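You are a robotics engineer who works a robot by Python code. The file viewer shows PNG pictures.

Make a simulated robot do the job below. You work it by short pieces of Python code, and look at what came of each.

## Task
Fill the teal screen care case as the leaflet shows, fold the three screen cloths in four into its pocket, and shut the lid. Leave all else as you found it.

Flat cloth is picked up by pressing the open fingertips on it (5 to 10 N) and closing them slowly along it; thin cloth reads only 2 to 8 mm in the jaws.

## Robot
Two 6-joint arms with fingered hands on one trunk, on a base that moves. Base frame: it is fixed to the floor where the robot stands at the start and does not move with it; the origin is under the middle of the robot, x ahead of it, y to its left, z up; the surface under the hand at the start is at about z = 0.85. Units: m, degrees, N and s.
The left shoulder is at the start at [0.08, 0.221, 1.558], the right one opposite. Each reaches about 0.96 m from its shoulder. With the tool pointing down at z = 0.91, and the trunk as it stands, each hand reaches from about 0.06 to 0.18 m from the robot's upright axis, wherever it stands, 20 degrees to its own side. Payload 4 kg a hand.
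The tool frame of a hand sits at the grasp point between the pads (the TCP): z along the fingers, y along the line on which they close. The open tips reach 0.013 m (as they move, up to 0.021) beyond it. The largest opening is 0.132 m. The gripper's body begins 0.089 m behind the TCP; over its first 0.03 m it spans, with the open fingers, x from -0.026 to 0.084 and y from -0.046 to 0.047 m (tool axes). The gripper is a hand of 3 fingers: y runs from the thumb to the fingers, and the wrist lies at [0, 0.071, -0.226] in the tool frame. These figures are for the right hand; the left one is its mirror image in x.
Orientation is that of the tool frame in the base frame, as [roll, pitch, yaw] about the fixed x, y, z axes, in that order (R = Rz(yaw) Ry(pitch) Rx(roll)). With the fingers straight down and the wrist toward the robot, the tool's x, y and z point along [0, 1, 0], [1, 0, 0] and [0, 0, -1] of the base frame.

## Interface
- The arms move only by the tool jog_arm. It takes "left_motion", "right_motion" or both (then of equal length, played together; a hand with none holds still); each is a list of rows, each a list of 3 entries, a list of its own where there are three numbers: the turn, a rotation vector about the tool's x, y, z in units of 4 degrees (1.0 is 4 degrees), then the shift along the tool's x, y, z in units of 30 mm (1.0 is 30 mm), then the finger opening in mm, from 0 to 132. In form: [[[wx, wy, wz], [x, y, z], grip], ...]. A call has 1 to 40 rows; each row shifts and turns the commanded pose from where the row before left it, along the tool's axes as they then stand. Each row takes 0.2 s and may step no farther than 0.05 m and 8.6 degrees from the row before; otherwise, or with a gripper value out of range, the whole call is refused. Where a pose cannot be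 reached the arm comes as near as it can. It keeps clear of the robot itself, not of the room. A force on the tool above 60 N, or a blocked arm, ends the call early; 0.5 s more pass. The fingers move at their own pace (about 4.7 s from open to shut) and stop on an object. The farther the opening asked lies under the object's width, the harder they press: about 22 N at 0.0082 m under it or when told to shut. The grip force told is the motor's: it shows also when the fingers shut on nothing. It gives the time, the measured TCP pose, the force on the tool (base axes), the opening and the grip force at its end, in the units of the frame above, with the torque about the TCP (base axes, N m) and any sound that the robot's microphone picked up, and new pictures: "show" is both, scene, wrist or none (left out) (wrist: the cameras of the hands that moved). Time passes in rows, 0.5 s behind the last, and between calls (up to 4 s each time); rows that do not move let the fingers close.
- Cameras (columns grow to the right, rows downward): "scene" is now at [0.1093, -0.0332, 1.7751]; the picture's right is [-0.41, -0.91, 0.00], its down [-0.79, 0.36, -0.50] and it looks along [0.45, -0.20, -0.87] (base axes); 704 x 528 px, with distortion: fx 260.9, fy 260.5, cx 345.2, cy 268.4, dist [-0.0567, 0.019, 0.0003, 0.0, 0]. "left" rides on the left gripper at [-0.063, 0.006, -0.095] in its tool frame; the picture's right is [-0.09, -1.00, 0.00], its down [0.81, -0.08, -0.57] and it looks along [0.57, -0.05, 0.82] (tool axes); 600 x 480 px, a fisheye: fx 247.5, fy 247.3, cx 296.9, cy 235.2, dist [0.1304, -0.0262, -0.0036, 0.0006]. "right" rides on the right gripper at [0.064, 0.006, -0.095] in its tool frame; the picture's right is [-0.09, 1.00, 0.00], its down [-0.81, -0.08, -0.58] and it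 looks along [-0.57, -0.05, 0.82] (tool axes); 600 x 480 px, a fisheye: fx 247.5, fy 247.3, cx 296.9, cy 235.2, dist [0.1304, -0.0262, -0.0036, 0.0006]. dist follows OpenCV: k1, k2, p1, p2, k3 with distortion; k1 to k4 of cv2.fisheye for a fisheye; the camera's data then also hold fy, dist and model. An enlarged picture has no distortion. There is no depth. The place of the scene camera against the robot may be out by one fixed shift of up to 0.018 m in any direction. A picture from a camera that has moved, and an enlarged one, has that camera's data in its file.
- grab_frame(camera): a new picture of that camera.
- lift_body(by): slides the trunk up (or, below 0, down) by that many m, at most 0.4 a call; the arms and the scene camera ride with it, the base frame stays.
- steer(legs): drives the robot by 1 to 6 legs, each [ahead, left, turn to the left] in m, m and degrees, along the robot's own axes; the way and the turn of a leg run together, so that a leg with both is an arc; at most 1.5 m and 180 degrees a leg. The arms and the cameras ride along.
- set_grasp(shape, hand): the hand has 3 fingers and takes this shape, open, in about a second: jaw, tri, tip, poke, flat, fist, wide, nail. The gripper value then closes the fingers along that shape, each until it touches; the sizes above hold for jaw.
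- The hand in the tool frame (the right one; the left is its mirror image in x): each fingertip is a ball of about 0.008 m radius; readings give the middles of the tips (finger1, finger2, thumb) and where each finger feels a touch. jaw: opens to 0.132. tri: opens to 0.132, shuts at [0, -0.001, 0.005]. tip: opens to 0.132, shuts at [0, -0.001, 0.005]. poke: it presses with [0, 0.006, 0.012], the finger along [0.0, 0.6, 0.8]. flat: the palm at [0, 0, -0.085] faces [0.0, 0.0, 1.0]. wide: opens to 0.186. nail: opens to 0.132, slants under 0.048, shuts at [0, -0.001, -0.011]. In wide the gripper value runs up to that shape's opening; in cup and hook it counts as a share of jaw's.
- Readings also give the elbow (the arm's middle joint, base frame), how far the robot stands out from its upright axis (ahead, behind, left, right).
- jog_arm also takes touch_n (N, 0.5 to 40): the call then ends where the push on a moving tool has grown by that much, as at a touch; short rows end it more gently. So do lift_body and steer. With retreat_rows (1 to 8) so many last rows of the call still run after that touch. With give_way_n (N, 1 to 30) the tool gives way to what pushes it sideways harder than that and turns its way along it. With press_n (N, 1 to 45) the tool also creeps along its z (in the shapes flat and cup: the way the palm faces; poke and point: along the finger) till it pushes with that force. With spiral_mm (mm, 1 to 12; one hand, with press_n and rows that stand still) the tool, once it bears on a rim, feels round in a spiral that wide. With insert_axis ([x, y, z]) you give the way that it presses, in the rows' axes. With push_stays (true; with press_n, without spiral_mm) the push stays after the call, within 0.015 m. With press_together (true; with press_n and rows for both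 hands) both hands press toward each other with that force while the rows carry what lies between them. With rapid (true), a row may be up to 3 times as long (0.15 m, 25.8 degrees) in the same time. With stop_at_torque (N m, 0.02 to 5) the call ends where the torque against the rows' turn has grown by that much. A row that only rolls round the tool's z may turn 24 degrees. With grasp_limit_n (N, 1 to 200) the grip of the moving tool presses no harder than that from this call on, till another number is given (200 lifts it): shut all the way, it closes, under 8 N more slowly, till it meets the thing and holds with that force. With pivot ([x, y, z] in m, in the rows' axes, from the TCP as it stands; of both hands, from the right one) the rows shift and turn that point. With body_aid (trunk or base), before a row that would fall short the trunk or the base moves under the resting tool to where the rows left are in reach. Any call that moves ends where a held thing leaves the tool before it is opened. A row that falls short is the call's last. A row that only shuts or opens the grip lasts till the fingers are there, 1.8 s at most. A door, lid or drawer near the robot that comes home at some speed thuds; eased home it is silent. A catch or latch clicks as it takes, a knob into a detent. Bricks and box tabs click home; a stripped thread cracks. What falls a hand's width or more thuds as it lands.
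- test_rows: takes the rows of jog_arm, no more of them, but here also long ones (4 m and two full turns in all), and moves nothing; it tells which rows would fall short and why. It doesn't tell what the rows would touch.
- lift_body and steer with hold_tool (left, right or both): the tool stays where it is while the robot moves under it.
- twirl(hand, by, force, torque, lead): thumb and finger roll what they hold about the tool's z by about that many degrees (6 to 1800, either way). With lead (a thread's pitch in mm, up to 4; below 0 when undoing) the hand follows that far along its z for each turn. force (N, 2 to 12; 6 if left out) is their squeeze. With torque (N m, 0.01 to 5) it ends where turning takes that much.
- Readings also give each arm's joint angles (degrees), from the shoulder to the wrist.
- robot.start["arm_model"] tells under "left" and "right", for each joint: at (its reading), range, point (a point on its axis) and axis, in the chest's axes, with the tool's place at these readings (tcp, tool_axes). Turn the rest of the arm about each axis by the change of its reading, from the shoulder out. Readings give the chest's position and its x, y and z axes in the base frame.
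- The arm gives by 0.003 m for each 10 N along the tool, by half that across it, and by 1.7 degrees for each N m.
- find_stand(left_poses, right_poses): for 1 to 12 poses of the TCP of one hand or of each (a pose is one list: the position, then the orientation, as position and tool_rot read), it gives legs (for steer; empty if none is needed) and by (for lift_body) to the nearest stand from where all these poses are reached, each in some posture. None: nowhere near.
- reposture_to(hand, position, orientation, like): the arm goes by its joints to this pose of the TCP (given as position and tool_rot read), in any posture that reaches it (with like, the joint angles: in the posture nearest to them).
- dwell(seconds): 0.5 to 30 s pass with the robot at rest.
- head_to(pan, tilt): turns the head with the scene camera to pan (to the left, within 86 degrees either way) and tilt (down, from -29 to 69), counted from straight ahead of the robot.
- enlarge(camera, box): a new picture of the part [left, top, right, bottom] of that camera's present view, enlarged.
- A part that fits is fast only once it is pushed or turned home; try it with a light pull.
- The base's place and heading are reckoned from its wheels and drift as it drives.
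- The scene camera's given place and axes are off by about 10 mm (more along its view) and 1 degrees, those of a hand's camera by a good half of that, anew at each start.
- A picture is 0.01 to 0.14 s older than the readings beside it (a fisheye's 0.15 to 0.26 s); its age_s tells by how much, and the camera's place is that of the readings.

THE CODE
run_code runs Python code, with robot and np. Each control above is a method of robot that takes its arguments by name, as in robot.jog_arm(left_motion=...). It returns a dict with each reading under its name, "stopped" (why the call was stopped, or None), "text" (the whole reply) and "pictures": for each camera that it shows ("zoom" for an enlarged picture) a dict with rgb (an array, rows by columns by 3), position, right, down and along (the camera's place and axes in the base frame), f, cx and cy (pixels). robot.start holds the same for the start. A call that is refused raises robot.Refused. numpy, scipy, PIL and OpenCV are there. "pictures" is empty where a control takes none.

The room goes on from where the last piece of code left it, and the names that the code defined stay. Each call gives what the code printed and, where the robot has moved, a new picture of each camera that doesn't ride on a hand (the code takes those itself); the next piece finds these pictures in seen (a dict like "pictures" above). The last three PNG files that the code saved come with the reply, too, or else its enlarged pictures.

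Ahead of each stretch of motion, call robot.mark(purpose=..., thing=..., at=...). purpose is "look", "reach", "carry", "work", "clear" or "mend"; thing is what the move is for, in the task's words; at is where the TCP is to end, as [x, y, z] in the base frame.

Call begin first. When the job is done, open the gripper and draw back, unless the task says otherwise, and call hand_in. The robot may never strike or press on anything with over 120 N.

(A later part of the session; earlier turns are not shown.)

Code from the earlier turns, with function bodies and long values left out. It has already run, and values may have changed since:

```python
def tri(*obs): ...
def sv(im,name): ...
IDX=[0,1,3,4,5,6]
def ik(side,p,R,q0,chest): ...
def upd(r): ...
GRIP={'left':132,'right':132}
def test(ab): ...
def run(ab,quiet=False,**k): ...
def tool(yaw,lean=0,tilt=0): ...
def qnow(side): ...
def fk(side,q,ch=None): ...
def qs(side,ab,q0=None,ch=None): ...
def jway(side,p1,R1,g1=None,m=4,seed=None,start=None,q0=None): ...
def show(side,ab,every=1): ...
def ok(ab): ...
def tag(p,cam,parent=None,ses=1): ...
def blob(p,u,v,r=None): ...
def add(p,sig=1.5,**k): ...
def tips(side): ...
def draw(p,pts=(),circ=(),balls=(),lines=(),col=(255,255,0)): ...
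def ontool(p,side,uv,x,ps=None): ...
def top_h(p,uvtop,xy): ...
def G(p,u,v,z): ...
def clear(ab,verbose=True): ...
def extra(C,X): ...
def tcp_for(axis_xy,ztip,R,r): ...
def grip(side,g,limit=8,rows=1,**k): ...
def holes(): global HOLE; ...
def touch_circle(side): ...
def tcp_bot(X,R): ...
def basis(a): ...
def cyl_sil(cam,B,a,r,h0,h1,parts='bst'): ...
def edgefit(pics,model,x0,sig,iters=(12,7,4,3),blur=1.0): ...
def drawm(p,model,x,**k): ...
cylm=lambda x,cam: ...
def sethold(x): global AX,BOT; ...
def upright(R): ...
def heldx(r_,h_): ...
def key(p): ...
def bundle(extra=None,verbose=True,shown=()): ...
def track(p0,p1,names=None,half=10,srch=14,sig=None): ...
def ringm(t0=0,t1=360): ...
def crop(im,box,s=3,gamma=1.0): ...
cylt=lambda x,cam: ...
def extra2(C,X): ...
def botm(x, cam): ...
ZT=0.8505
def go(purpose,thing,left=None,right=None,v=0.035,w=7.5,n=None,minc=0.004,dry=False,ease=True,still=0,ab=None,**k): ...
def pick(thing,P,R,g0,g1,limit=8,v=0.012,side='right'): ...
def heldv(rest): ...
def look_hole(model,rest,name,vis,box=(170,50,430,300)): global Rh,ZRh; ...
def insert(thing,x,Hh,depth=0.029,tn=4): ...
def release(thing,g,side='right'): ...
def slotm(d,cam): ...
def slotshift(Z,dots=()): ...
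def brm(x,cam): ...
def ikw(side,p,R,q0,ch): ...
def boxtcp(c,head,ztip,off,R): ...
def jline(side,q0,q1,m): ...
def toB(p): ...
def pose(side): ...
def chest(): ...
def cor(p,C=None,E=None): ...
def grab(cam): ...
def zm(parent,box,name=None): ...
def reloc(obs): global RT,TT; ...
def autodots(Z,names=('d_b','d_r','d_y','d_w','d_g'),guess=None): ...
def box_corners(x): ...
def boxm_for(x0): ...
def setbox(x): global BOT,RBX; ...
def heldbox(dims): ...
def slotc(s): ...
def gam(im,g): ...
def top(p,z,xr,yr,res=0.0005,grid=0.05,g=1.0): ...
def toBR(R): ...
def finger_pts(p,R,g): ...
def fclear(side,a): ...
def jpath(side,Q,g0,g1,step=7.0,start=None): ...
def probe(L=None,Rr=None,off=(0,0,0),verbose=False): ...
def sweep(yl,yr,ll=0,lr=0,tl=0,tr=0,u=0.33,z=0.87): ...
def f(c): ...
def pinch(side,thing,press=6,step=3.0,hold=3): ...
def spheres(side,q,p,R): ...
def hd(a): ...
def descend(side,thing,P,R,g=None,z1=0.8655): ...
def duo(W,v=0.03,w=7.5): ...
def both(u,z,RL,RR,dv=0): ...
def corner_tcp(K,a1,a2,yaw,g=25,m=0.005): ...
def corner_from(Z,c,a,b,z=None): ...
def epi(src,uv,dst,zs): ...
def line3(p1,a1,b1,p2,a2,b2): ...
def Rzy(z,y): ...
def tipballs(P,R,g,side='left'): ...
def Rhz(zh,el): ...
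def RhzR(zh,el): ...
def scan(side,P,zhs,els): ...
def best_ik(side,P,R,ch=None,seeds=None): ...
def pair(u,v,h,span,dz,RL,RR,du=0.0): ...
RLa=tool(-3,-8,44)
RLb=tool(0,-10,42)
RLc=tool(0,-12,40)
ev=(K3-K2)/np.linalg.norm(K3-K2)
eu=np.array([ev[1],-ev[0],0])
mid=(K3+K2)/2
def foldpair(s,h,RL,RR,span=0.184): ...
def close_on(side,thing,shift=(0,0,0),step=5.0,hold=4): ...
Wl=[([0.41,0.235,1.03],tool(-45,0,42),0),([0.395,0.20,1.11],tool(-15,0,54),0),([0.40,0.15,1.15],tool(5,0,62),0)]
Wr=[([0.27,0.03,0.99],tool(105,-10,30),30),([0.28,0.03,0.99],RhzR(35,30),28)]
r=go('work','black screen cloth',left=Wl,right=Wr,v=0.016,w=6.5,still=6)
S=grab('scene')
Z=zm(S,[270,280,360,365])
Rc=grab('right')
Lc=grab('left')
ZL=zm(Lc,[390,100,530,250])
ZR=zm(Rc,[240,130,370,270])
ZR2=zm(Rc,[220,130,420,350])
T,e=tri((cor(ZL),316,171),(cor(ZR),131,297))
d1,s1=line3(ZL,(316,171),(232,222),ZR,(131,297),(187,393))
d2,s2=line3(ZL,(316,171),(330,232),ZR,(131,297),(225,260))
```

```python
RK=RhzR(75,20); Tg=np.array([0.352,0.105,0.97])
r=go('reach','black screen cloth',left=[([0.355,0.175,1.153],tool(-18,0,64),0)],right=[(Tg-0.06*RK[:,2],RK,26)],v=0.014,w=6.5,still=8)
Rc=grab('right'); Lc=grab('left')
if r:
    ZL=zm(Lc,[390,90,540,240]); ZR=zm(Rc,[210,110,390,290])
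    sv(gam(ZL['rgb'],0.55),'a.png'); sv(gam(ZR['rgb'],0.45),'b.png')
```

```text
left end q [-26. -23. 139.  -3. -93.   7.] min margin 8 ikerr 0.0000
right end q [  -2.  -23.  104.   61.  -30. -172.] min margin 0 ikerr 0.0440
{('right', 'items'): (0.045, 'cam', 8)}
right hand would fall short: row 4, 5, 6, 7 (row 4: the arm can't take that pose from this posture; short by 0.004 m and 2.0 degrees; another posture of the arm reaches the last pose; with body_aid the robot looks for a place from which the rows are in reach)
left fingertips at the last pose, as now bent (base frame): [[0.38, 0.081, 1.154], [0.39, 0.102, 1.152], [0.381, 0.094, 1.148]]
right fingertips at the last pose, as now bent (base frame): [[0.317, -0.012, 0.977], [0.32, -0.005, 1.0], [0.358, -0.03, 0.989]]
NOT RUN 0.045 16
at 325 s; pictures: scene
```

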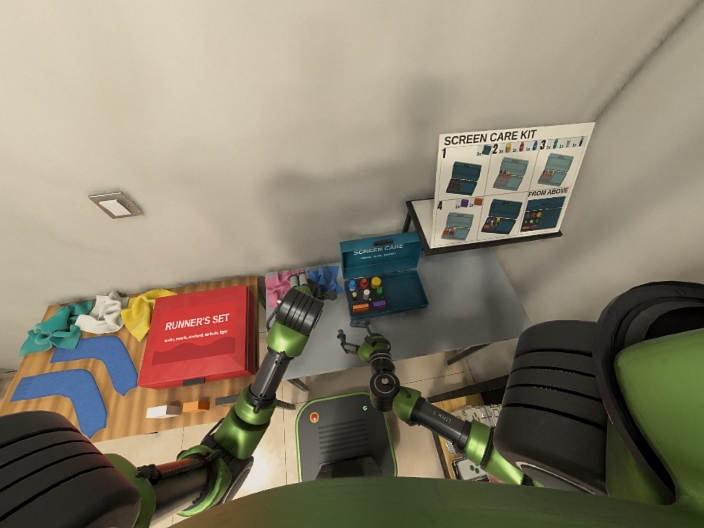

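```python
def all_ik(side,P,R):
    out=[]
    for j7 in (-120,-40,40,120):
        for j5 in (-100,-40,40,100):
            for j6 in (-60,60):
                q0=np.array(qnow(side),float); q0[IDX[5]]=j7; q0[IDX[3]]=j5; q0[IDX[4]]=j6
                q,e=ik(side,np.array(P,float),R,q0,chest())
                if e<1e-3 and not any(np.abs(q-o).max()<3 for o in out): out.append(q)
    return [np.round(q[IDX]).astype(int).tolist() for q in out]
print(np.round(qnow('right')[IDX]))
for P in ([0.352,0.115,0.97],[0.37,0.17,0.97]):
  for zh,el in ((55,20),(65,20),(65,35),(75,35),(80,45)):
    print(P,zh,el,'fingers to robot',all_ik('right',P,RhzR(zh,el)))
for zh,el in ((90,20),(100,20),(110,25)):
    print(zh,el,'thumb to robot',all_ik('right',[0.42,0.095,0.97],Rhz(zh,el)))
```

```text
[-50. -37. 111. -73. -56. -16.]
[0.352, 0.115, 0.97] 55 20 fingers to robot [[-30, -23, 93, -102, -17, 4]]
[0.352, 0.115, 0.97] 65 20 fingers to robot [[-20, -21, 92, -43, 5, -62], [-20, -21, 92, 138, -5, 118]]
[0.352, 0.115, 0.97] 65 35 fingers to robot [[-24, -21, 101, -16, -17, -97], [-24, -21, 101, 164, 17, 83]]
[0.352, 0.115, 0.97] 75 35 fingers to robot [[-17, -19, 100, 32, -21, -150], [-17, -19, 100, -148, 21, 30]]
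[0.352, 0.115, 0.97] 80 45 fingers to robot [[-19, -16, 103, 18, -31, -144], [-19, -16, 103, -162, 31, 36]]
[0.37, 0.17, 0.97] 55 20 fingers to robot [[-39, -16, 89, -92, -25, -4]]
[0.37, 0.17, 0.97] 65 20 fingers to robot [[-30, -16, 88, -108, -7, 6], [-30, -16, 88, 71, 7, -172]]
[0.37, 0.17, 0.97] 65 35 fingers to robot [[-33, -15, 97, -35, -22, -75], [-33, -15, 97, 145, 22, 105]]
[0.37, 0.17, 0.97] 75 35 fingers to robot [[-27, -13, 95, 7, -18, -122]]
[0.37, 0.17, 0.97] 80 45 fingers to robot [[-28, -11, 98, 4, -30, -127]]
90 20 thumb to robot []
100 20 thumb to robot []
110 25 thumb to robot []
at 325 s; pictures: none, as the robot has not moved
```

```python
RK=RhzR(72,38); Tg=np.array([0.352,0.105,0.972])
sd=np.array(qnow('right'),float); sd[IDX]=[-15,-24,106,20,-28,-140]
Wr=jway('right',Tg-0.05*RK[:,2],RK,26,m=4,seed=sd); print([w[0].round(3).tolist() for w in Wr])
r=go('reach','black screen cloth',left=[([0.355,0.175,1.153],tool(-18,0,64),0)],right=Wr,v=0.012,w=5,still=7)
Rc=grab('right'); Lc=grab('left')
if r:
    ZL=zm(Lc,[390,90,540,240]); ZR=zm(Rc,[210,110,390,290])
    sv(gam(ZL['rgb'],0.55),'a.png'); sv(gam(ZR['rgb'],0.45),'b.png')
```

```text
[[0.261, 0.039, 0.937], [0.256, 0.065, 0.932], [0.282, 0.081, 0.959], [0.34, 0.068, 1.003]]
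left end q [-26. -23. 139.  -3. -93.   7.] min margin 8 ikerr 0.0000
right end q [ -10.  -24.  111.   29.  -29. -150.] min margin 22 ikerr 0.0000
{}
t 330.6 stopped: None chest z 1.5574 []
  left [0.3545 0.1757 1.1536] err [-0.5  0.7  0.6] [-0.  -0.   0.2] F [-0.1  1.3  0.1] w 0.0 gf 22.1
  right [0.3399 0.0678 1.0022] err [ 0.1  0.3 -0.6] [-0.1 -0.1 -0.2] F [0.1 0.  0.9] w 0.0257 gf 0.0
at 331 s; pictures: scene, a.png, b.png
```

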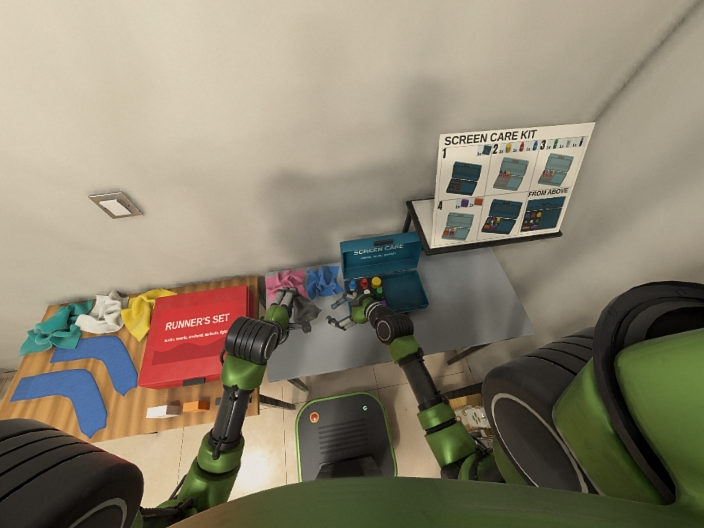

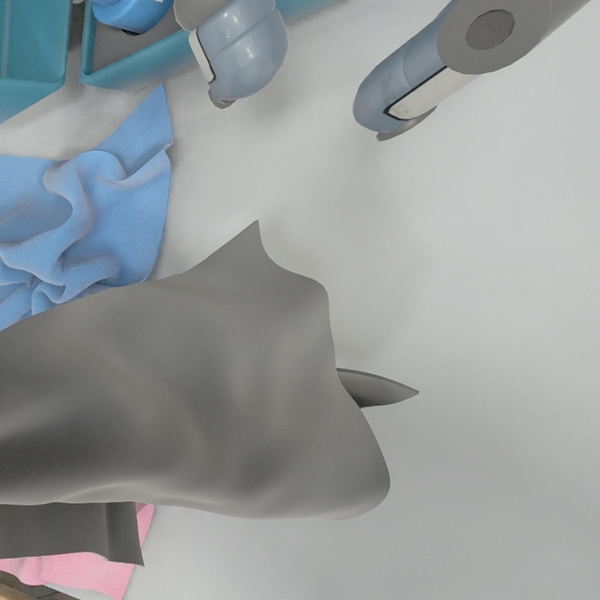

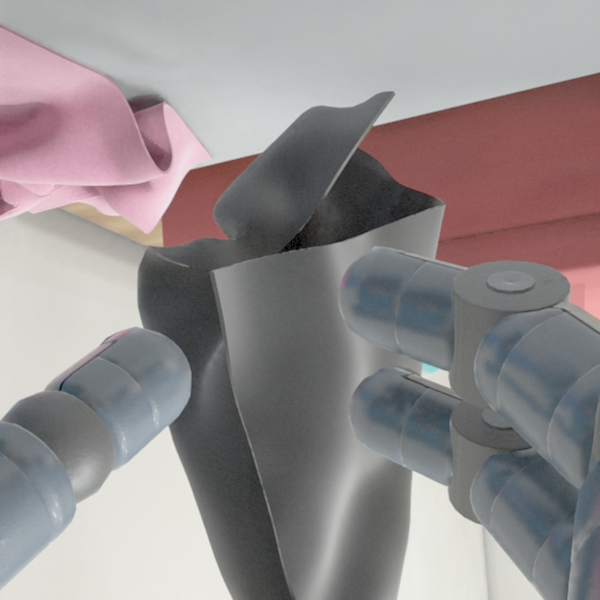

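```python
p,R=pose('right')
T,e=tri((cor(ZL),258,219),(cor(ZR),214,269)); print(T,e,R.T@(T-p))
E1,e=tri((cor(ZL),188,271),(cor(ZR),233,385)); print(E1,e,R.T@(E1-T))
for b in ((260,258),(275,255),(290,252)):
    E2,e=tri((cor(ZL),268,255),(cor(ZR),*b)); print(E2,e,R.T@(E2-T))
for b in ((330,247),(345,242),(360,237)):
    E3,e=tri((cor(ZL),322,286),(cor(ZR),*b)); print(E3,e,R.T@(E3-T))
```

```text
[0.365  0.1018 0.9719] [0.0002, 0.0002] [-0.0009 -0.0131  0.0503]
[0.3697 0.1174 0.9967] [0.0004, 0.0004] [-0.0295  0.0004 -0.0025]
[0.3598 0.1133 0.9685] [0.0017, 0.0017] [-0.003   0.0085  0.0094]
[0.3577 0.1137 0.969 ] [0.0034, 0.0034] [-0.0033  0.0106  0.0089]
[0.3556 0.1141 0.9694] [0.0051, 0.0051] [-0.0034  0.0127  0.0084]
[0.345  0.124  0.9655] [0.0011, 0.0011] [-0.0041  0.0259  0.0156]
[0.343  0.1242 0.9655] [0.003, 0.003] [-0.0038  0.0279  0.0153]
[0.341  0.1244 0.9655] [0.0048, 0.0048] [-0.0036  0.0299  0.0149]
at 331 s; pictures: none, as the robot has not moved
```

```python
E2=np.array([0.3605,0.1132,0.9684]); E3=np.array([0.346,0.124,0.9655])
for zh,el in ((88,45),(92,48),(95,50)):
    RK=RhzR(zh,el); print(zh,el,[(RK.T@(x-T)).round(4).tolist() for x in (E1,E2,E3)],all_ik('right',T,RK))
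```

```text
88 45 [[-0.0286, -0.0041, -0.0064], [-0.0054, 0.0049, 0.0104], [-0.0106, 0.0197, 0.0198]] [[-12, -13, 100, 36, -39, -167], [-12, -13, 100, -144, 39, 13]]
92 48 [[-0.028, -0.0052, -0.0081], [-0.0062, 0.0041, 0.0103], [-0.0126, 0.0182, 0.0201]] [[-12, -11, 100, 35, -43, -169], [-12, -11, 100, -145, 43, 11]]
95 50 [[-0.0275, -0.006, -0.0093], [-0.0067, 0.0035, 0.0102], [-0.014, 0.017, 0.0202]] [[-13, -10, 100, 34, -46, -172], [-13, -10, 100, -146, 46, 8]]
at 331 s; pictures: none, as the robot has not moved
```

```python
RK=RhzR(87,46); PK=T+RK@np.array([-0.016,0.002,0.006])
r=go('reach','black screen cloth',right=[(PK-0.028*RK[:,2],RK,20),(PK,RK,19)],v=0.009,w=5,still=3)
Rc=grab('right'); Lc=grab('left')
if r:
    ZL=zm(Lc,[400,100,520,220]); ZR=zm(Rc,[220,130,380,290])
    sv(gam(ZL['rgb'],0.55),'a.png'); sv(gam(ZR['rgb'],0.45),'b.png')
```

```text
right end q [ -16.  -13.  102.   28.  -38. -158.] min margin 11 ikerr 0.0000
{}
t 333.2 stopped: None chest z 1.5574 []
  right [0.3636 0.1176 0.9784] err [-0.2 -0.  -0.3] [-0.1  0.   0.3] F [ 0.5 -0.3  1.2] w 0.0195 gf 0.0
at 333 s; pictures: scene, a.png, b.png
```

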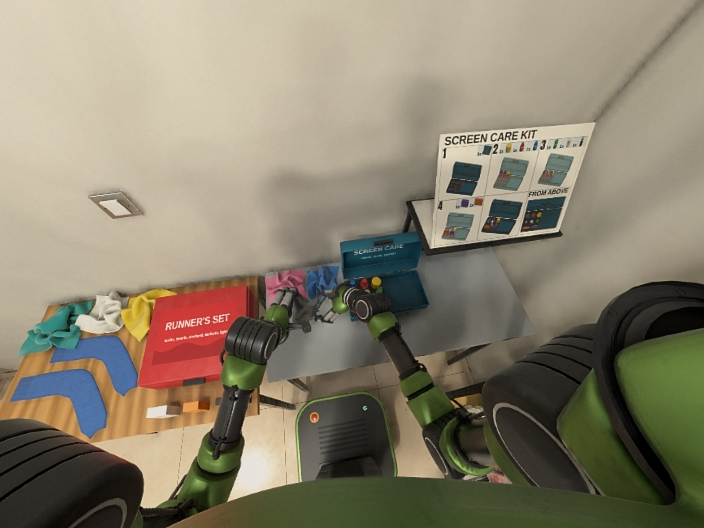

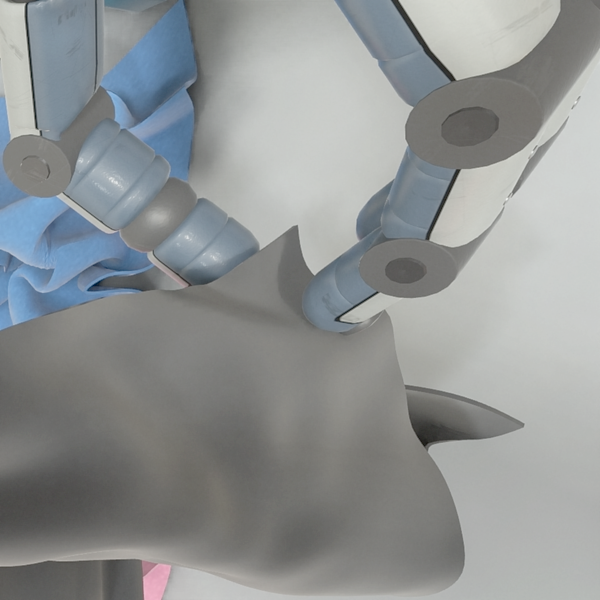

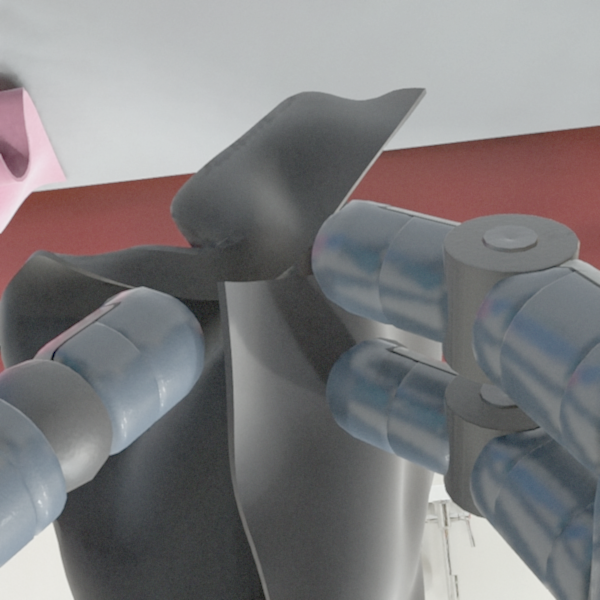

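```python
close_on('right','black screen cloth',(0,0.003,0.002),step=4.0)
Rc=grab('right'); Lc=grab('left')
ZL=zm(Lc,[400,100,520,220]); ZR=zm(Rc,[220,130,380,290])
sv(gam(ZL['rgb'],0.55),'a.png'); sv(gam(ZR['rgb'],0.45),'b.png')
print(np.linalg.norm(pose('left')[0]-pose('right')[0]))
```

```text
closed None 0.004 22.7
0.18505980114546758
at 336 s; pictures: scene, a.png, b.png
```

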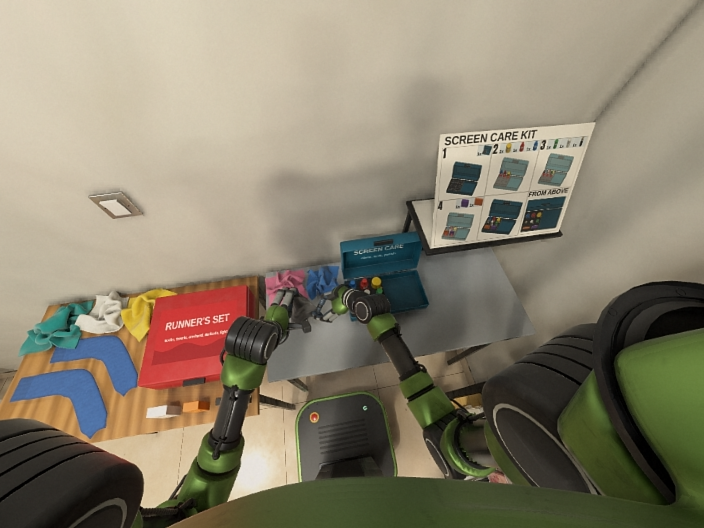

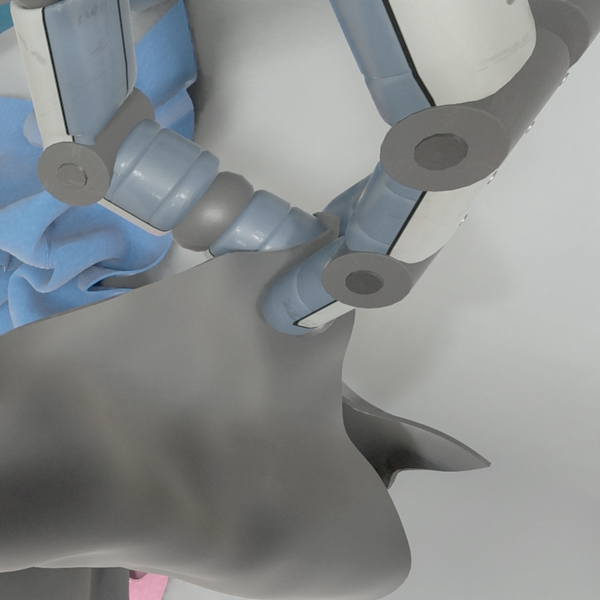

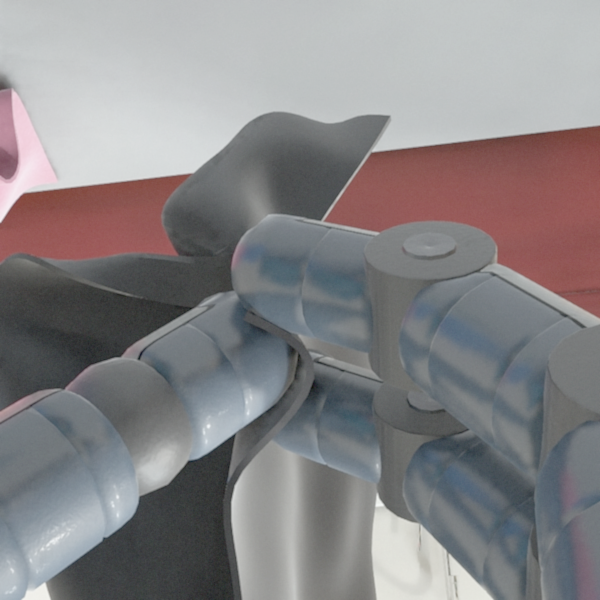

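```python
RR3=RhzR(88,68)
ab=duo([(([0.335,0.245,1.135],tool(-10,-6,55)),([0.34,0.095,1.035],RhzR(87,56))),pair(0.30,0.195,1.09,0.184,0.004,RLa,RR3)],v=0.015,w=6)
r=go('work','black screen cloth',ab=ab,still=6)
S=grab('scene'); Lc=grab('left'); Rc=grab('right')
Z=zm(S,[255,295,345,365])
if r: sv(gam(Z['rgb'],0.7),'a.png'); sv(gam(Lc['rgb'],0.6),'b.png'); sv(gam(Rc['rgb'],0.6),'c.png')
```

```text
rows 11 span [0.183 0.181 0.18  0.18  0.18  0.18  0.18  0.181 0.182 0.184 0.184]
left end q [  -1.  -27.  139.    9. -109.    1.] min margin 6 ikerr 0.0000
right end q [ -31.  -15.  130.   -7.  -71. -139.] min margin 15 ikerr 0.0000
{}
t 339.5 stopped: None chest z 1.5574 []
  left [0.2995 0.2867 1.0945] err [-0.5 -0.3  0.5] [ 0.4 -0.2 -0. ] F [-0.2  1.   1.1] w 0.0 gf 21.5
  right [0.2997 0.1023 1.0899] err [-0.3 -0.7 -0.1] [0.1 0.3 0.2] F [ 0.3 -0.3  0.2] w 0.003 gf 21.4
at 340 s; pictures: scene, a.png, b.png, c.png
```

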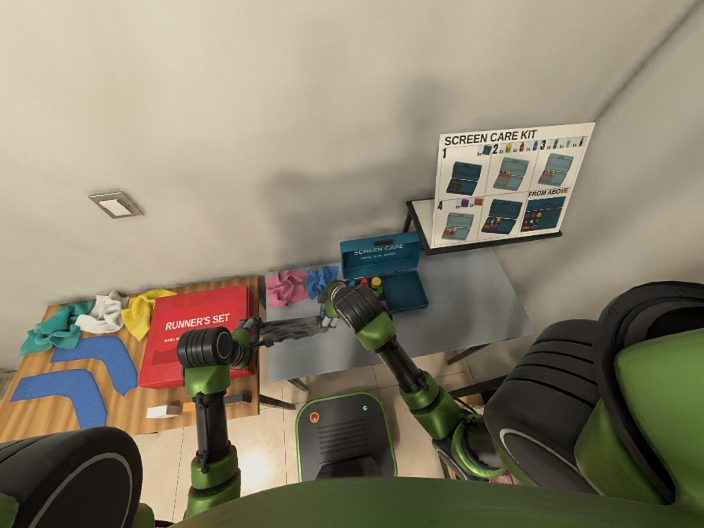

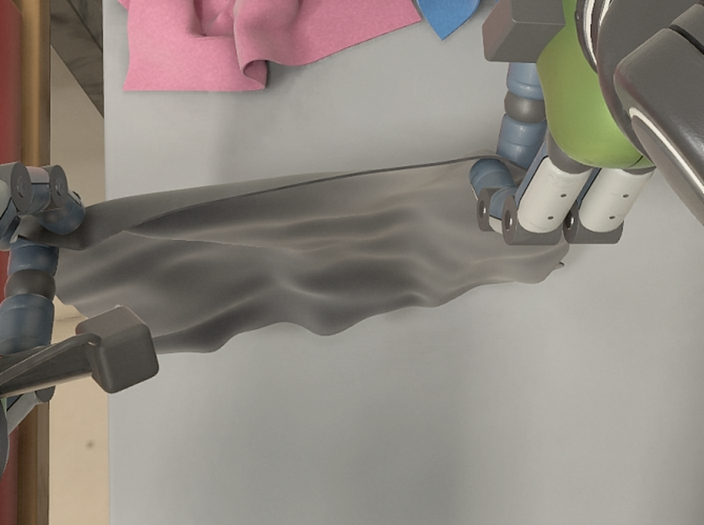

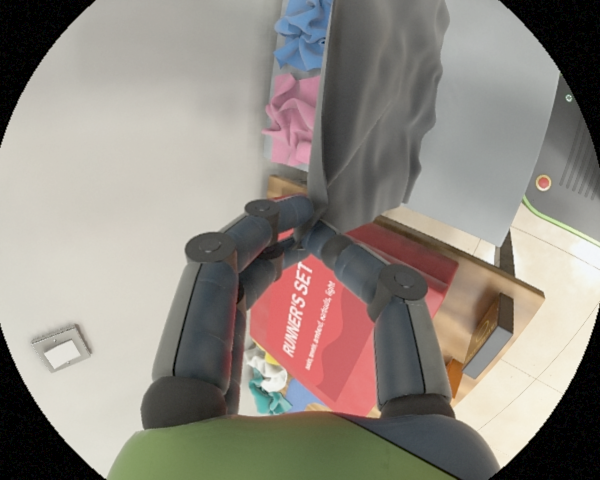

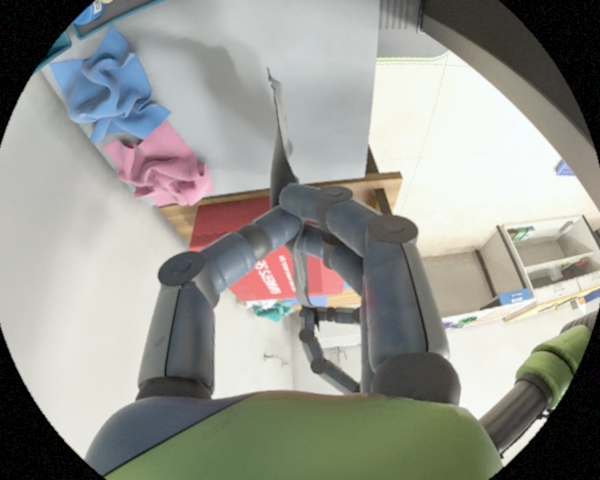

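```python
ZL=zm(Lc,[330,0,530,240]); ZR=zm(Rc,[220,50,340,200])
sv(gam(ZL['rgb'],0.55),'a.png'); sv(gam(ZR['rgb'],0.55),'b.png')
print('right corner',tri((cor(Z),563,264),(cor(Rc),268,68)))
print('wave',tri((cor(Z),328,335),(cor(Lc),437,118)),tri((cor(Z),212,351),(cor(Lc),421,172)))
print([np.round(x,3) for x in epi(Lc,(410,203),None,[0.90,0.89,0.88,0.87])])
```

```text
right corner (array([0.315 , 0.0925, 0.9031]), [0.0007, 0.0007])
wave (array([0.2992, 0.2036, 0.904 ]), [0.0011, 0.0011]) (array([0.3141, 0.2681, 0.8511]), [0.0007, 0.0007])
[array([0.302, 0.3  , 0.9  ]), array([0.305, 0.303, 0.89 ]), array([0.307, 0.305, 0.88 ]), array([0.31 , 0.307, 0.87 ])]
at 340 s; pictures: a.png, b.png
```

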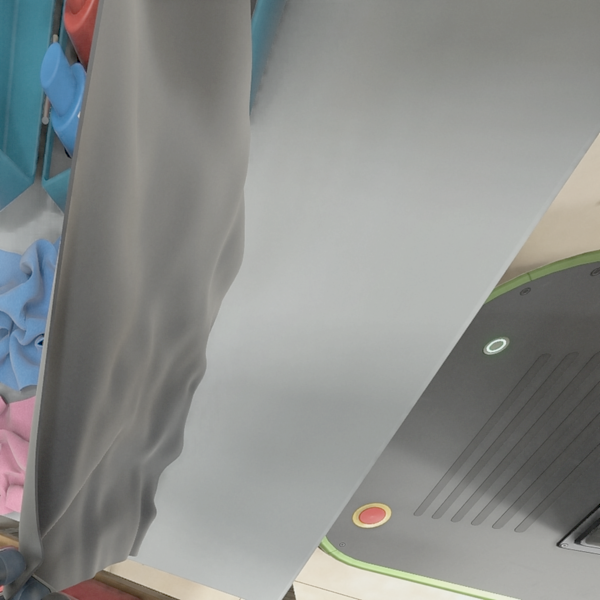

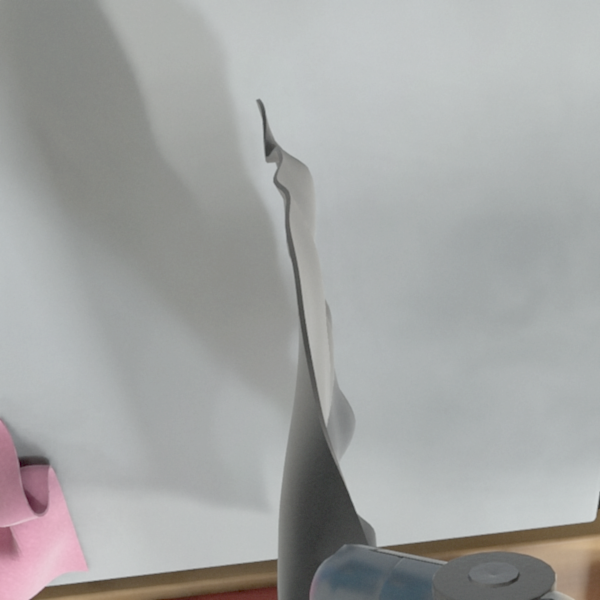

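```python
print(G(Z,123,90,ZT),G(Z,267,88,ZT))
W2=[pair(0.283,0.188,1.056,0.184,0.008,RLa,RR3),pair(0.300,0.177,1.031,0.184,0.008,RLa,RR3),pair(0.336,0.165,1.003,0.184,0.007,RLb,RR3),pair(0.375,0.158,0.97,0.184,0.005,RLb,RR3),pair(0.405,0.156,0.944,0.184,0.004,RLc,RR3)]
ab=duo(W2,v=0.012); r=go('work','black screen cloth',ab=ab,still=3)
S=grab('scene'); Z=zm(S,[265,280,365,370]); Lc=grab('left'); Rc=grab('right')
if r: sv(gam(Z['rgb'],0.7),'a.png'); sv(gam(Lc['rgb'],0.7),'b.png'); sv(gam(Rc['rgb'],0.7),'c.png')
```

```text
[0.4593 0.3094 0.8505] [0.4485 0.2348 0.8505]
rows 20 span [0.184 0.184 0.184 0.184 0.184 0.184 0.184 0.184 0.184 0.184 0.184 0.184 0.184 0.184 0.184 0.184 0.184 0.184 0.184 0.184]
left end q [ -6. -10. 103.  12. -92.   6.] min margin 7 ikerr 0.0000
right end q [ -17.   -5.   97.    5.  -47. -155.] min margin 17 ikerr 0.0000
{}
t 344.2 stopped: None chest z 1.5574 []
  left [0.4055 0.2477 0.9477] err [ 0.5 -0.3 -0.3] [ 0.  -0.2  0.3] F [-1.1  1.9  1.2] w 0.0 gf 22.4
  right [0.405  0.0642 0.9442] err [-0.   0.2  0.2] [-0.  -0.1 -0.4] F [-0.5 -0.2  1.3] w 0.003 gf 21.8
at 344 s; pictures: scene, a.png, b.png, c.png
```

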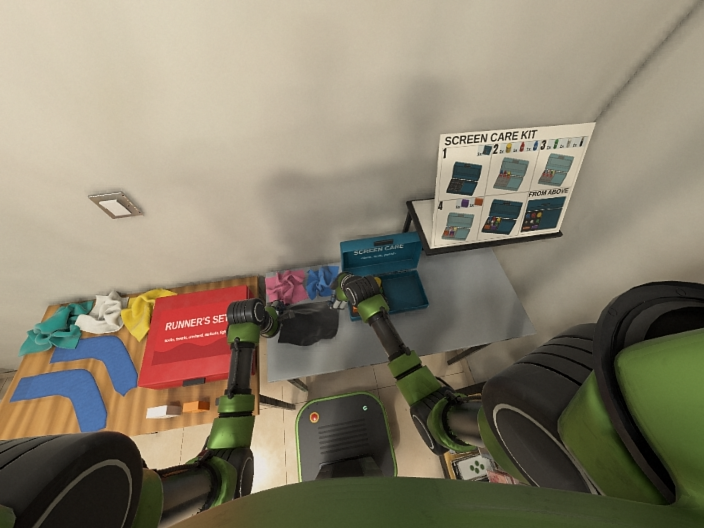

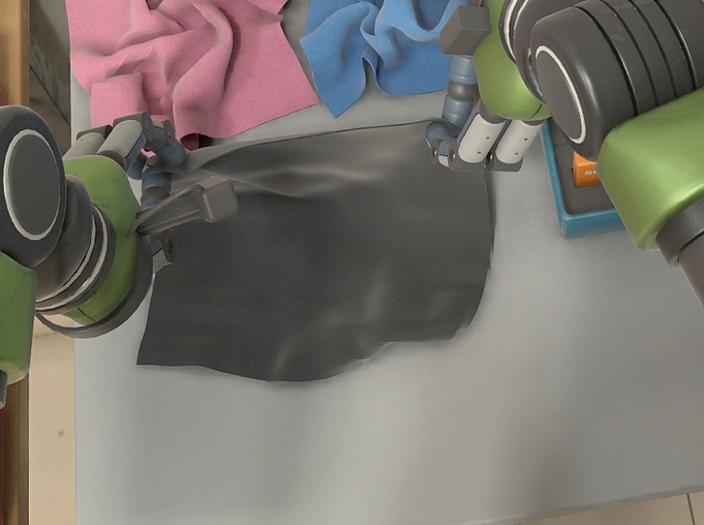

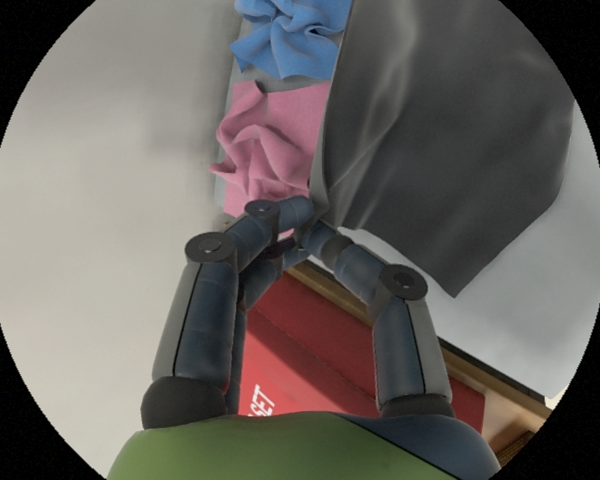

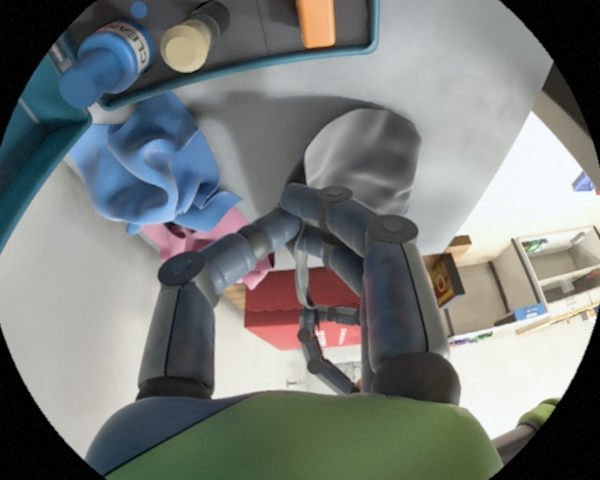

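```python
Z2=zm(S,[305,315,345,350]); ZR=zm(Rc,[290,80,440,230])
sv(gam(Z2['rgb'],0.55),'a.png'); sv(gam(ZR['rgb'],0.7),'b.png')
print([G(Z,*x,ZT+0.002).round(3).tolist() for x in ((137,364),(290,381),(340,373),(385,345),(450,341),(480,305),(495,240))])
```

```text
[[0.314, 0.279, 0.852], [0.289, 0.186, 0.852], [0.289, 0.155, 0.852], [0.301, 0.125, 0.852], [0.297, 0.085, 0.852], [0.317, 0.063, 0.852], [0.358, 0.047, 0.852]]
at 344 s; pictures: a.png, b.png
```

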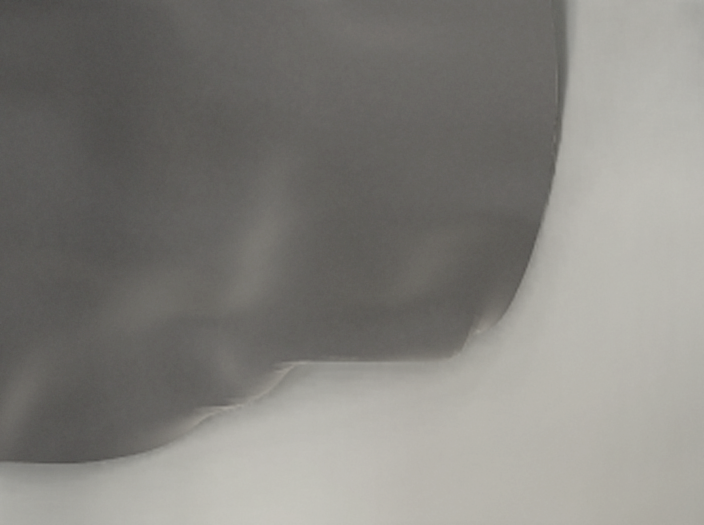

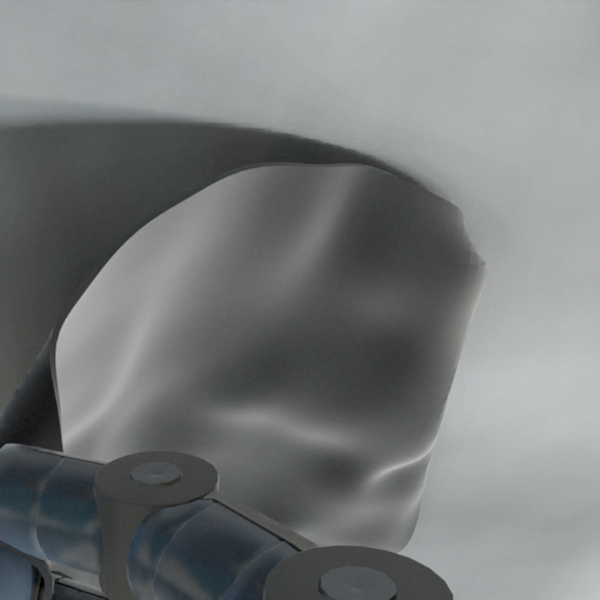

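```python
W2=[pair(0.425,0.158,0.975,0.184,0.004,RLb,RR3),pair(0.44,0.162,1.005,0.184,0.004,tool(0,-10,46),RR3),pair(0.455,0.166,1.018,0.184,0.006,tool(0,-10,48),RR3)]
ab=duo(W2,v=0.012); r=go('mend','black screen cloth',ab=ab,still=3)
S=grab('scene'); Z=zm(S,[265,270,365,350]); Lc=grab('left'); Rc=grab('right'); ZR=zm(Rc,[230,40,430,240])
if r: sv(gam(Z['rgb'],0.7),'a.png'); sv(gam(Lc['rgb'],0.7),'b.png'); sv(gam(ZR['rgb'],0.7),'c.png')
```

```text
rows 10 span [0.184 0.184 0.184 0.184 0.184 0.184 0.184 0.184 0.184 0.184]
left end q [ -5.  -7. 110.   9. -95.   7.] min margin 20 ikerr 0.0000
right end q [ -16.    3.  101.    5.  -59. -155.] min margin 17 ikerr 0.0000
{('right', 'lid'): (0.042, 'thumbIP', 10)}
t 346.9 stopped: None chest z 1.5574 []
  left [0.4554 0.2578 1.0243] err [ 0.4 -0.2  0.3] [-0.1  0.2 -0.3] F [-0.9  0.9  1.1] w 0.0 gf 22.4
  right [0.4552 0.0742 1.0182] err [0.2 0.2 0.2] [-0.  -0.1  0.1] F [-0.2 -0.2  0.3] w 0.003 gf 21.9
at 347 s; pictures: scene, a.png, b.png, c.png
```

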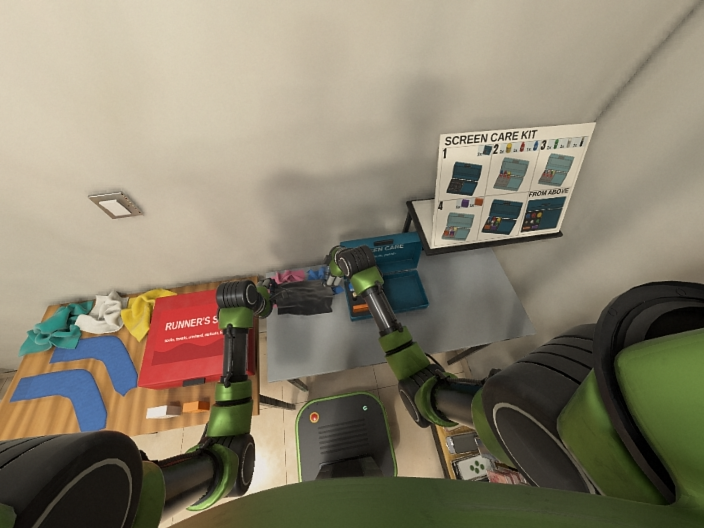

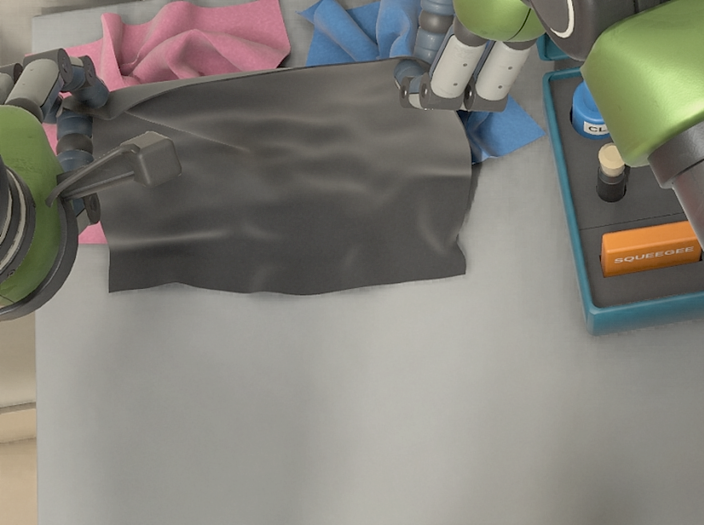

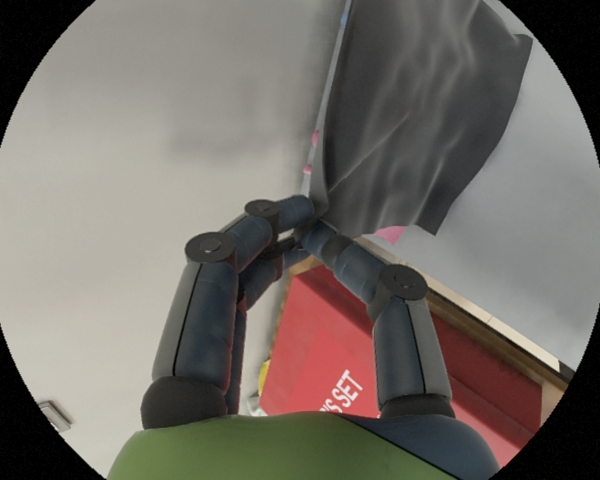

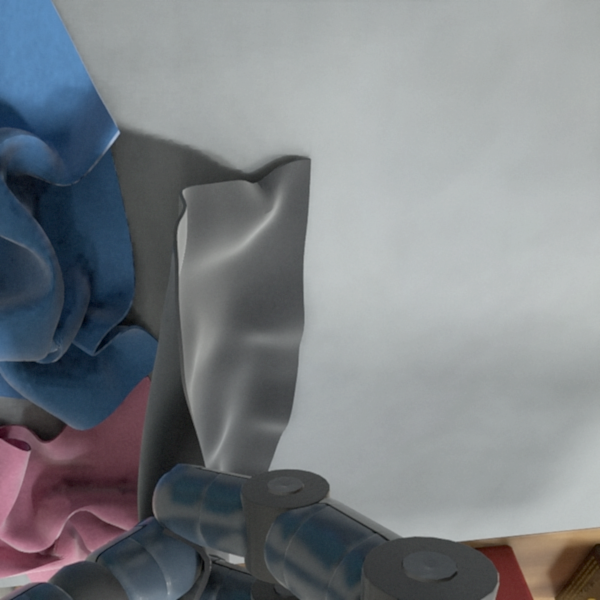

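```python
W2=[pair(0.425,0.168,1.058,0.184,0.006,tool(0,-10,48),RR3),pair(0.33,0.172,1.07,0.184,0.007,tool(-2,-8,46),RR3),pair(0.272,0.172,1.056,0.184,0.008,RLa,RR3)]
ab=duo(W2,v=0.018); r=go('mend','black screen cloth',ab=ab,still=3)
W2=[pair(0.292,0.169,1.036,0.184,0.008,RLa,RR3),pair(0.328,0.164,1.017,0.184,0.007,RLb,RR3),pair(0.368,0.159,0.984,0.184,0.005,RLb,RR3),pair(0.405,0.157,0.945,0.184,0.004,RLc,RR3)]
if r: ab=duo(W2,v=0.012); r=go('work','black screen cloth',ab=ab,still=3)
S=grab('scene'); Z=zm(S,[265,280,365,370]); Lc=grab('left'); Rc=grab('right')
if r: sv(gam(Z['rgb'],0.7),'a.png'); sv(gam(Lc['rgb'],0.7),'b.png'); sv(gam(Rc['rgb'],0.7),'c.png')
```

```text
rows 13 span [0.184 0.184 0.184 0.184 0.184 0.184 0.184 0.184 0.184 0.184 0.184 0.184 0.184]
left end q [  -9.  -33.  138.    8. -100.    8.] min margin 9 ikerr 0.0000
right end q [ -30.  -23.  130.   -7.  -64. -139.] min margin 17 ikerr 0.0000
{('right', 'lid'): (0.046, 'thumbIP', 1)}
t 350.2 stopped: None chest z 1.5574 []
  left [0.2722 0.2642 1.0638] err [ 0.2  0.2 -0.2] [0.1 0.1 0. ] F [-0.2  0.7  1.1] w 0.0 gf 22.0
  right [0.2715 0.0796 1.0561] err [-0.5 -0.4  0.1] [-0.  -0.1  0. ] F [0.3 0.2 0.8] w 0.003 gf 21.8
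rows 17 span [0.185 0.184 0.184 0.184 0.184 0.184 0.184 0.184 0.184 0.184 0.184 0.184 0.184 0.184 0.184 0.184 0.184]
left end q [ -5. -10. 103.  12. -92.   6.] min margin 11 ikerr 0.0000
right end q [ -17.   -5.   97.    5.  -47. -155.] min margin 17 ikerr 0.0000
{}
t 354.6 stopped: None chest z 1.5574 []
  left [0.4049 0.2489 0.9492] err [-0.1 -0.1  0.2] [ 0.  -0.1  0.3] F [-0.8  1.5  1.3] w 0.0 gf 22.1
  right [0.4056 0.0656 0.9444] err [ 0.6  0.6 -0.6] [-0.  -0.1  0.1] F [-0.2 -0.2  0.9] w 0.003 gf 22.0
at 355 s; pictures: scene, a.png, b.png, c.png
```

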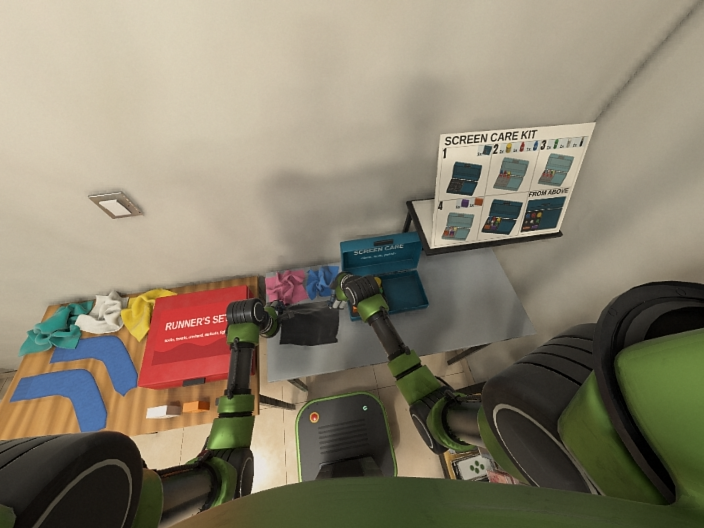

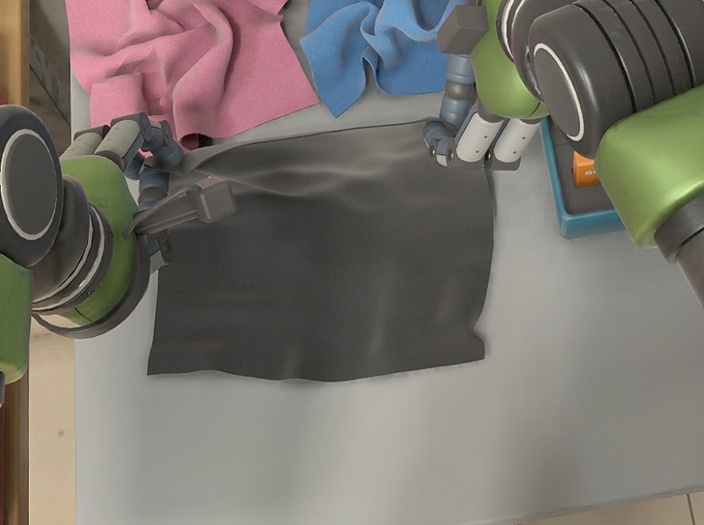

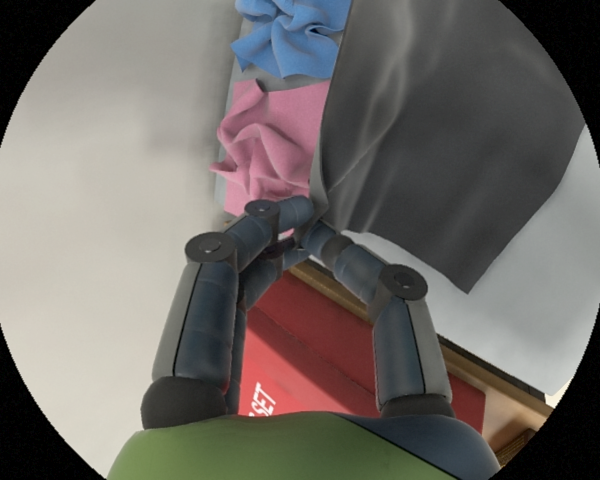

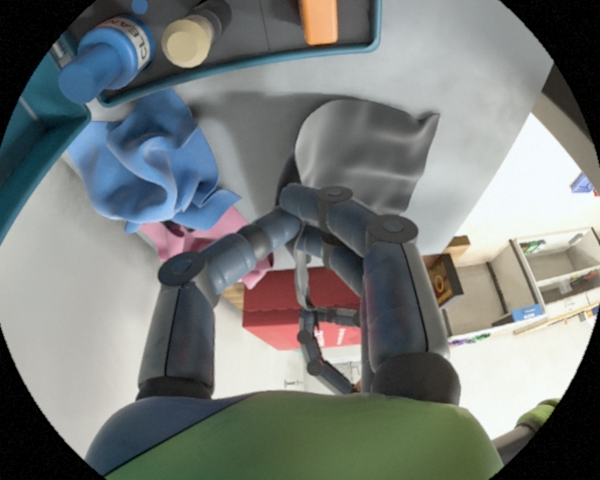

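```python
def first_fold(thing,Kl,Kr,s_end=0.022,span=0.184,RLm=None,RRm=None,RLd=None,RRd=None,dl=0.004):
    global ev,eu,mid
    ev=(Kl-Kr)/np.linalg.norm(Kl-Kr); ev[2]=0; eu=np.array([ev[1],-ev[0],0]); mid=np.r_[((Kl+Kr)/2)[:2],ZT]
    def fp(s,h,RL,RR,sp=span):
        c=mid+eu*s+np.array([0,0,h]); return ((c+ev*sp/2+eu*dl,RL),(c-ev*sp/2-eu*dl,RR))
    W=[fp(0.088,0.089,RLm,RRm),fp(0.056,0.066,RLd,RRm),fp(0.032,0.04,RLd,RRd),fp(s_end,0.025,RLd,RRd,span+0.002)]
    return duo(W,v=0.011)
Kl=G(Z,148,375,ZT+0.002); Kr=G(Z,484,359,ZT+0.002); print(Kl,Kr,np.linalg.norm(Kl-Kr))
ab=first_fold('black',Kl,Kr,RLm=tool(-4,-13,39),RRm=tool(175,-24,-6),RLd=tool(-7,-15,35),RRd=tool(173,-25,-15))
r=go('work','black screen cloth',ab=ab,minc=0.002)
def let_go2(thing):
    robot.mark(purpose='clear',thing=thing,at=toB(pose('right')[0]))
    r=upd(robot.jog_arm(left_motion=[[[0,0,0],[0,0,0],16.0]],right_motion=[[[0,0,0],[0,0,0],16.0]])); GRIP['left']=GRIP['right']=16
    pl,Rl=pose('left'); pr,Rr=pose('right')
    return go('clear',thing,left=[(pl+0.012*ev-0.008*eu+[0,0,0.012],Rl,18),(pl+0.035*ev-0.02*eu+[0,0,0.08],Rl,24)],right=[(pr-0.012*ev-0.005*eu+[0,0,0.012],Rr,18),(pr-0.025*ev-0.005*eu+[0,0,0.06],Rr,24)],v=0.012,still=2,minc=0.002)
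if r: r=let_go2('black screen cloth')
S=grab('scene'); Z=zm(S,[265,290,365,370]); Lc=grab('left'); Rc=grab('right'); ZR=zm(Rc,[200,80,380,260])
if r: sv(draw({**Z,'rgb':gam(Z['rgb'],0.7)},pts=[Kl,Kr]),'a.png'); sv(draw({**Lc,'rgb':gam(Lc['rgb'],0.6)},pts=[Kl,Kr]),'b.png'); sv(draw({**ZR,'rgb':gam(ZR['rgb'],0.6)},pts=[Kl,Kr]),'c.png')
```

```text
[0.3063 0.2726 0.8525] [0.2832 0.0651 0.8525] 0.20882665334485073
rows 14 span [0.183 0.183 0.184 0.184 0.184 0.184 0.184 0.184 0.184 0.184 0.184 0.185 0.186 0.186]
left end q [  0. -16.  96.  14. -88.  -9.] min margin 20 ikerr 0.0000
right end q [-37. -22.  95. -56. -28. -83.] min margin 19 ikerr 0.0000
{('left', 'table'): (0.019, 'thumbIP', 14), ('left', 'redbox'): (0.023, 'block', 14), ('right', 'table'): (0.035, 'pip', 14), ('right', 'case'): (0.042, 'thumbIP', 14), ('right', 'items'): (0.045, 'thumbIP', 11)}
t 357.9 stopped: None chest z 1.5574 []
  left [0.3305 0.2579 0.8758] err [-0.5 -0.4  0.3] [-0.1  0.2 -0.3] F [-0.6  0.6  0.8] w 0.0 gf 21.5
  right [0.302  0.0744 0.8758] err [-0.3  0.   0.3] [-0.1  0.3  0.1] F [0.6 0.  1.4] w 0.003 gf 22.0
left end q [   9.  -19.  113.   13. -102.  -15.] min margin 13 ikerr 0.0000
right end q [ -32.  -28.  109.  -40.  -31. -103.] min margin 38 ikerr 0.0000
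{('left', 'table'): (0.022, 'thumbIP', 1), ('left', 'redbox'): (0.025, 'block', 1), ('right', 'table'): (0.038, 'pip', 1), ('right', 'case'): (0.042, 'thumbIP', 1), ('right', 'items'): (0.04, 'thumbIP', 4)}
t 361.9 stopped: None chest z 1.5574 []
  left [0.3146 0.295  0.9556] err [-0.5  0.   0.2] [ 0.  0. -0.] F [-1.2  1.7  0.5] w 0.0228 gf 0.1
  right [0.2941 0.0501 0.9361] err [-0.3  0.1  0.3] [ 0.  0. -0.] F [ 0.5 -0.6  0.6] w 0.0234 gf 0.1
at 362 s; pictures: scene, a.png, b.png, c.png
```

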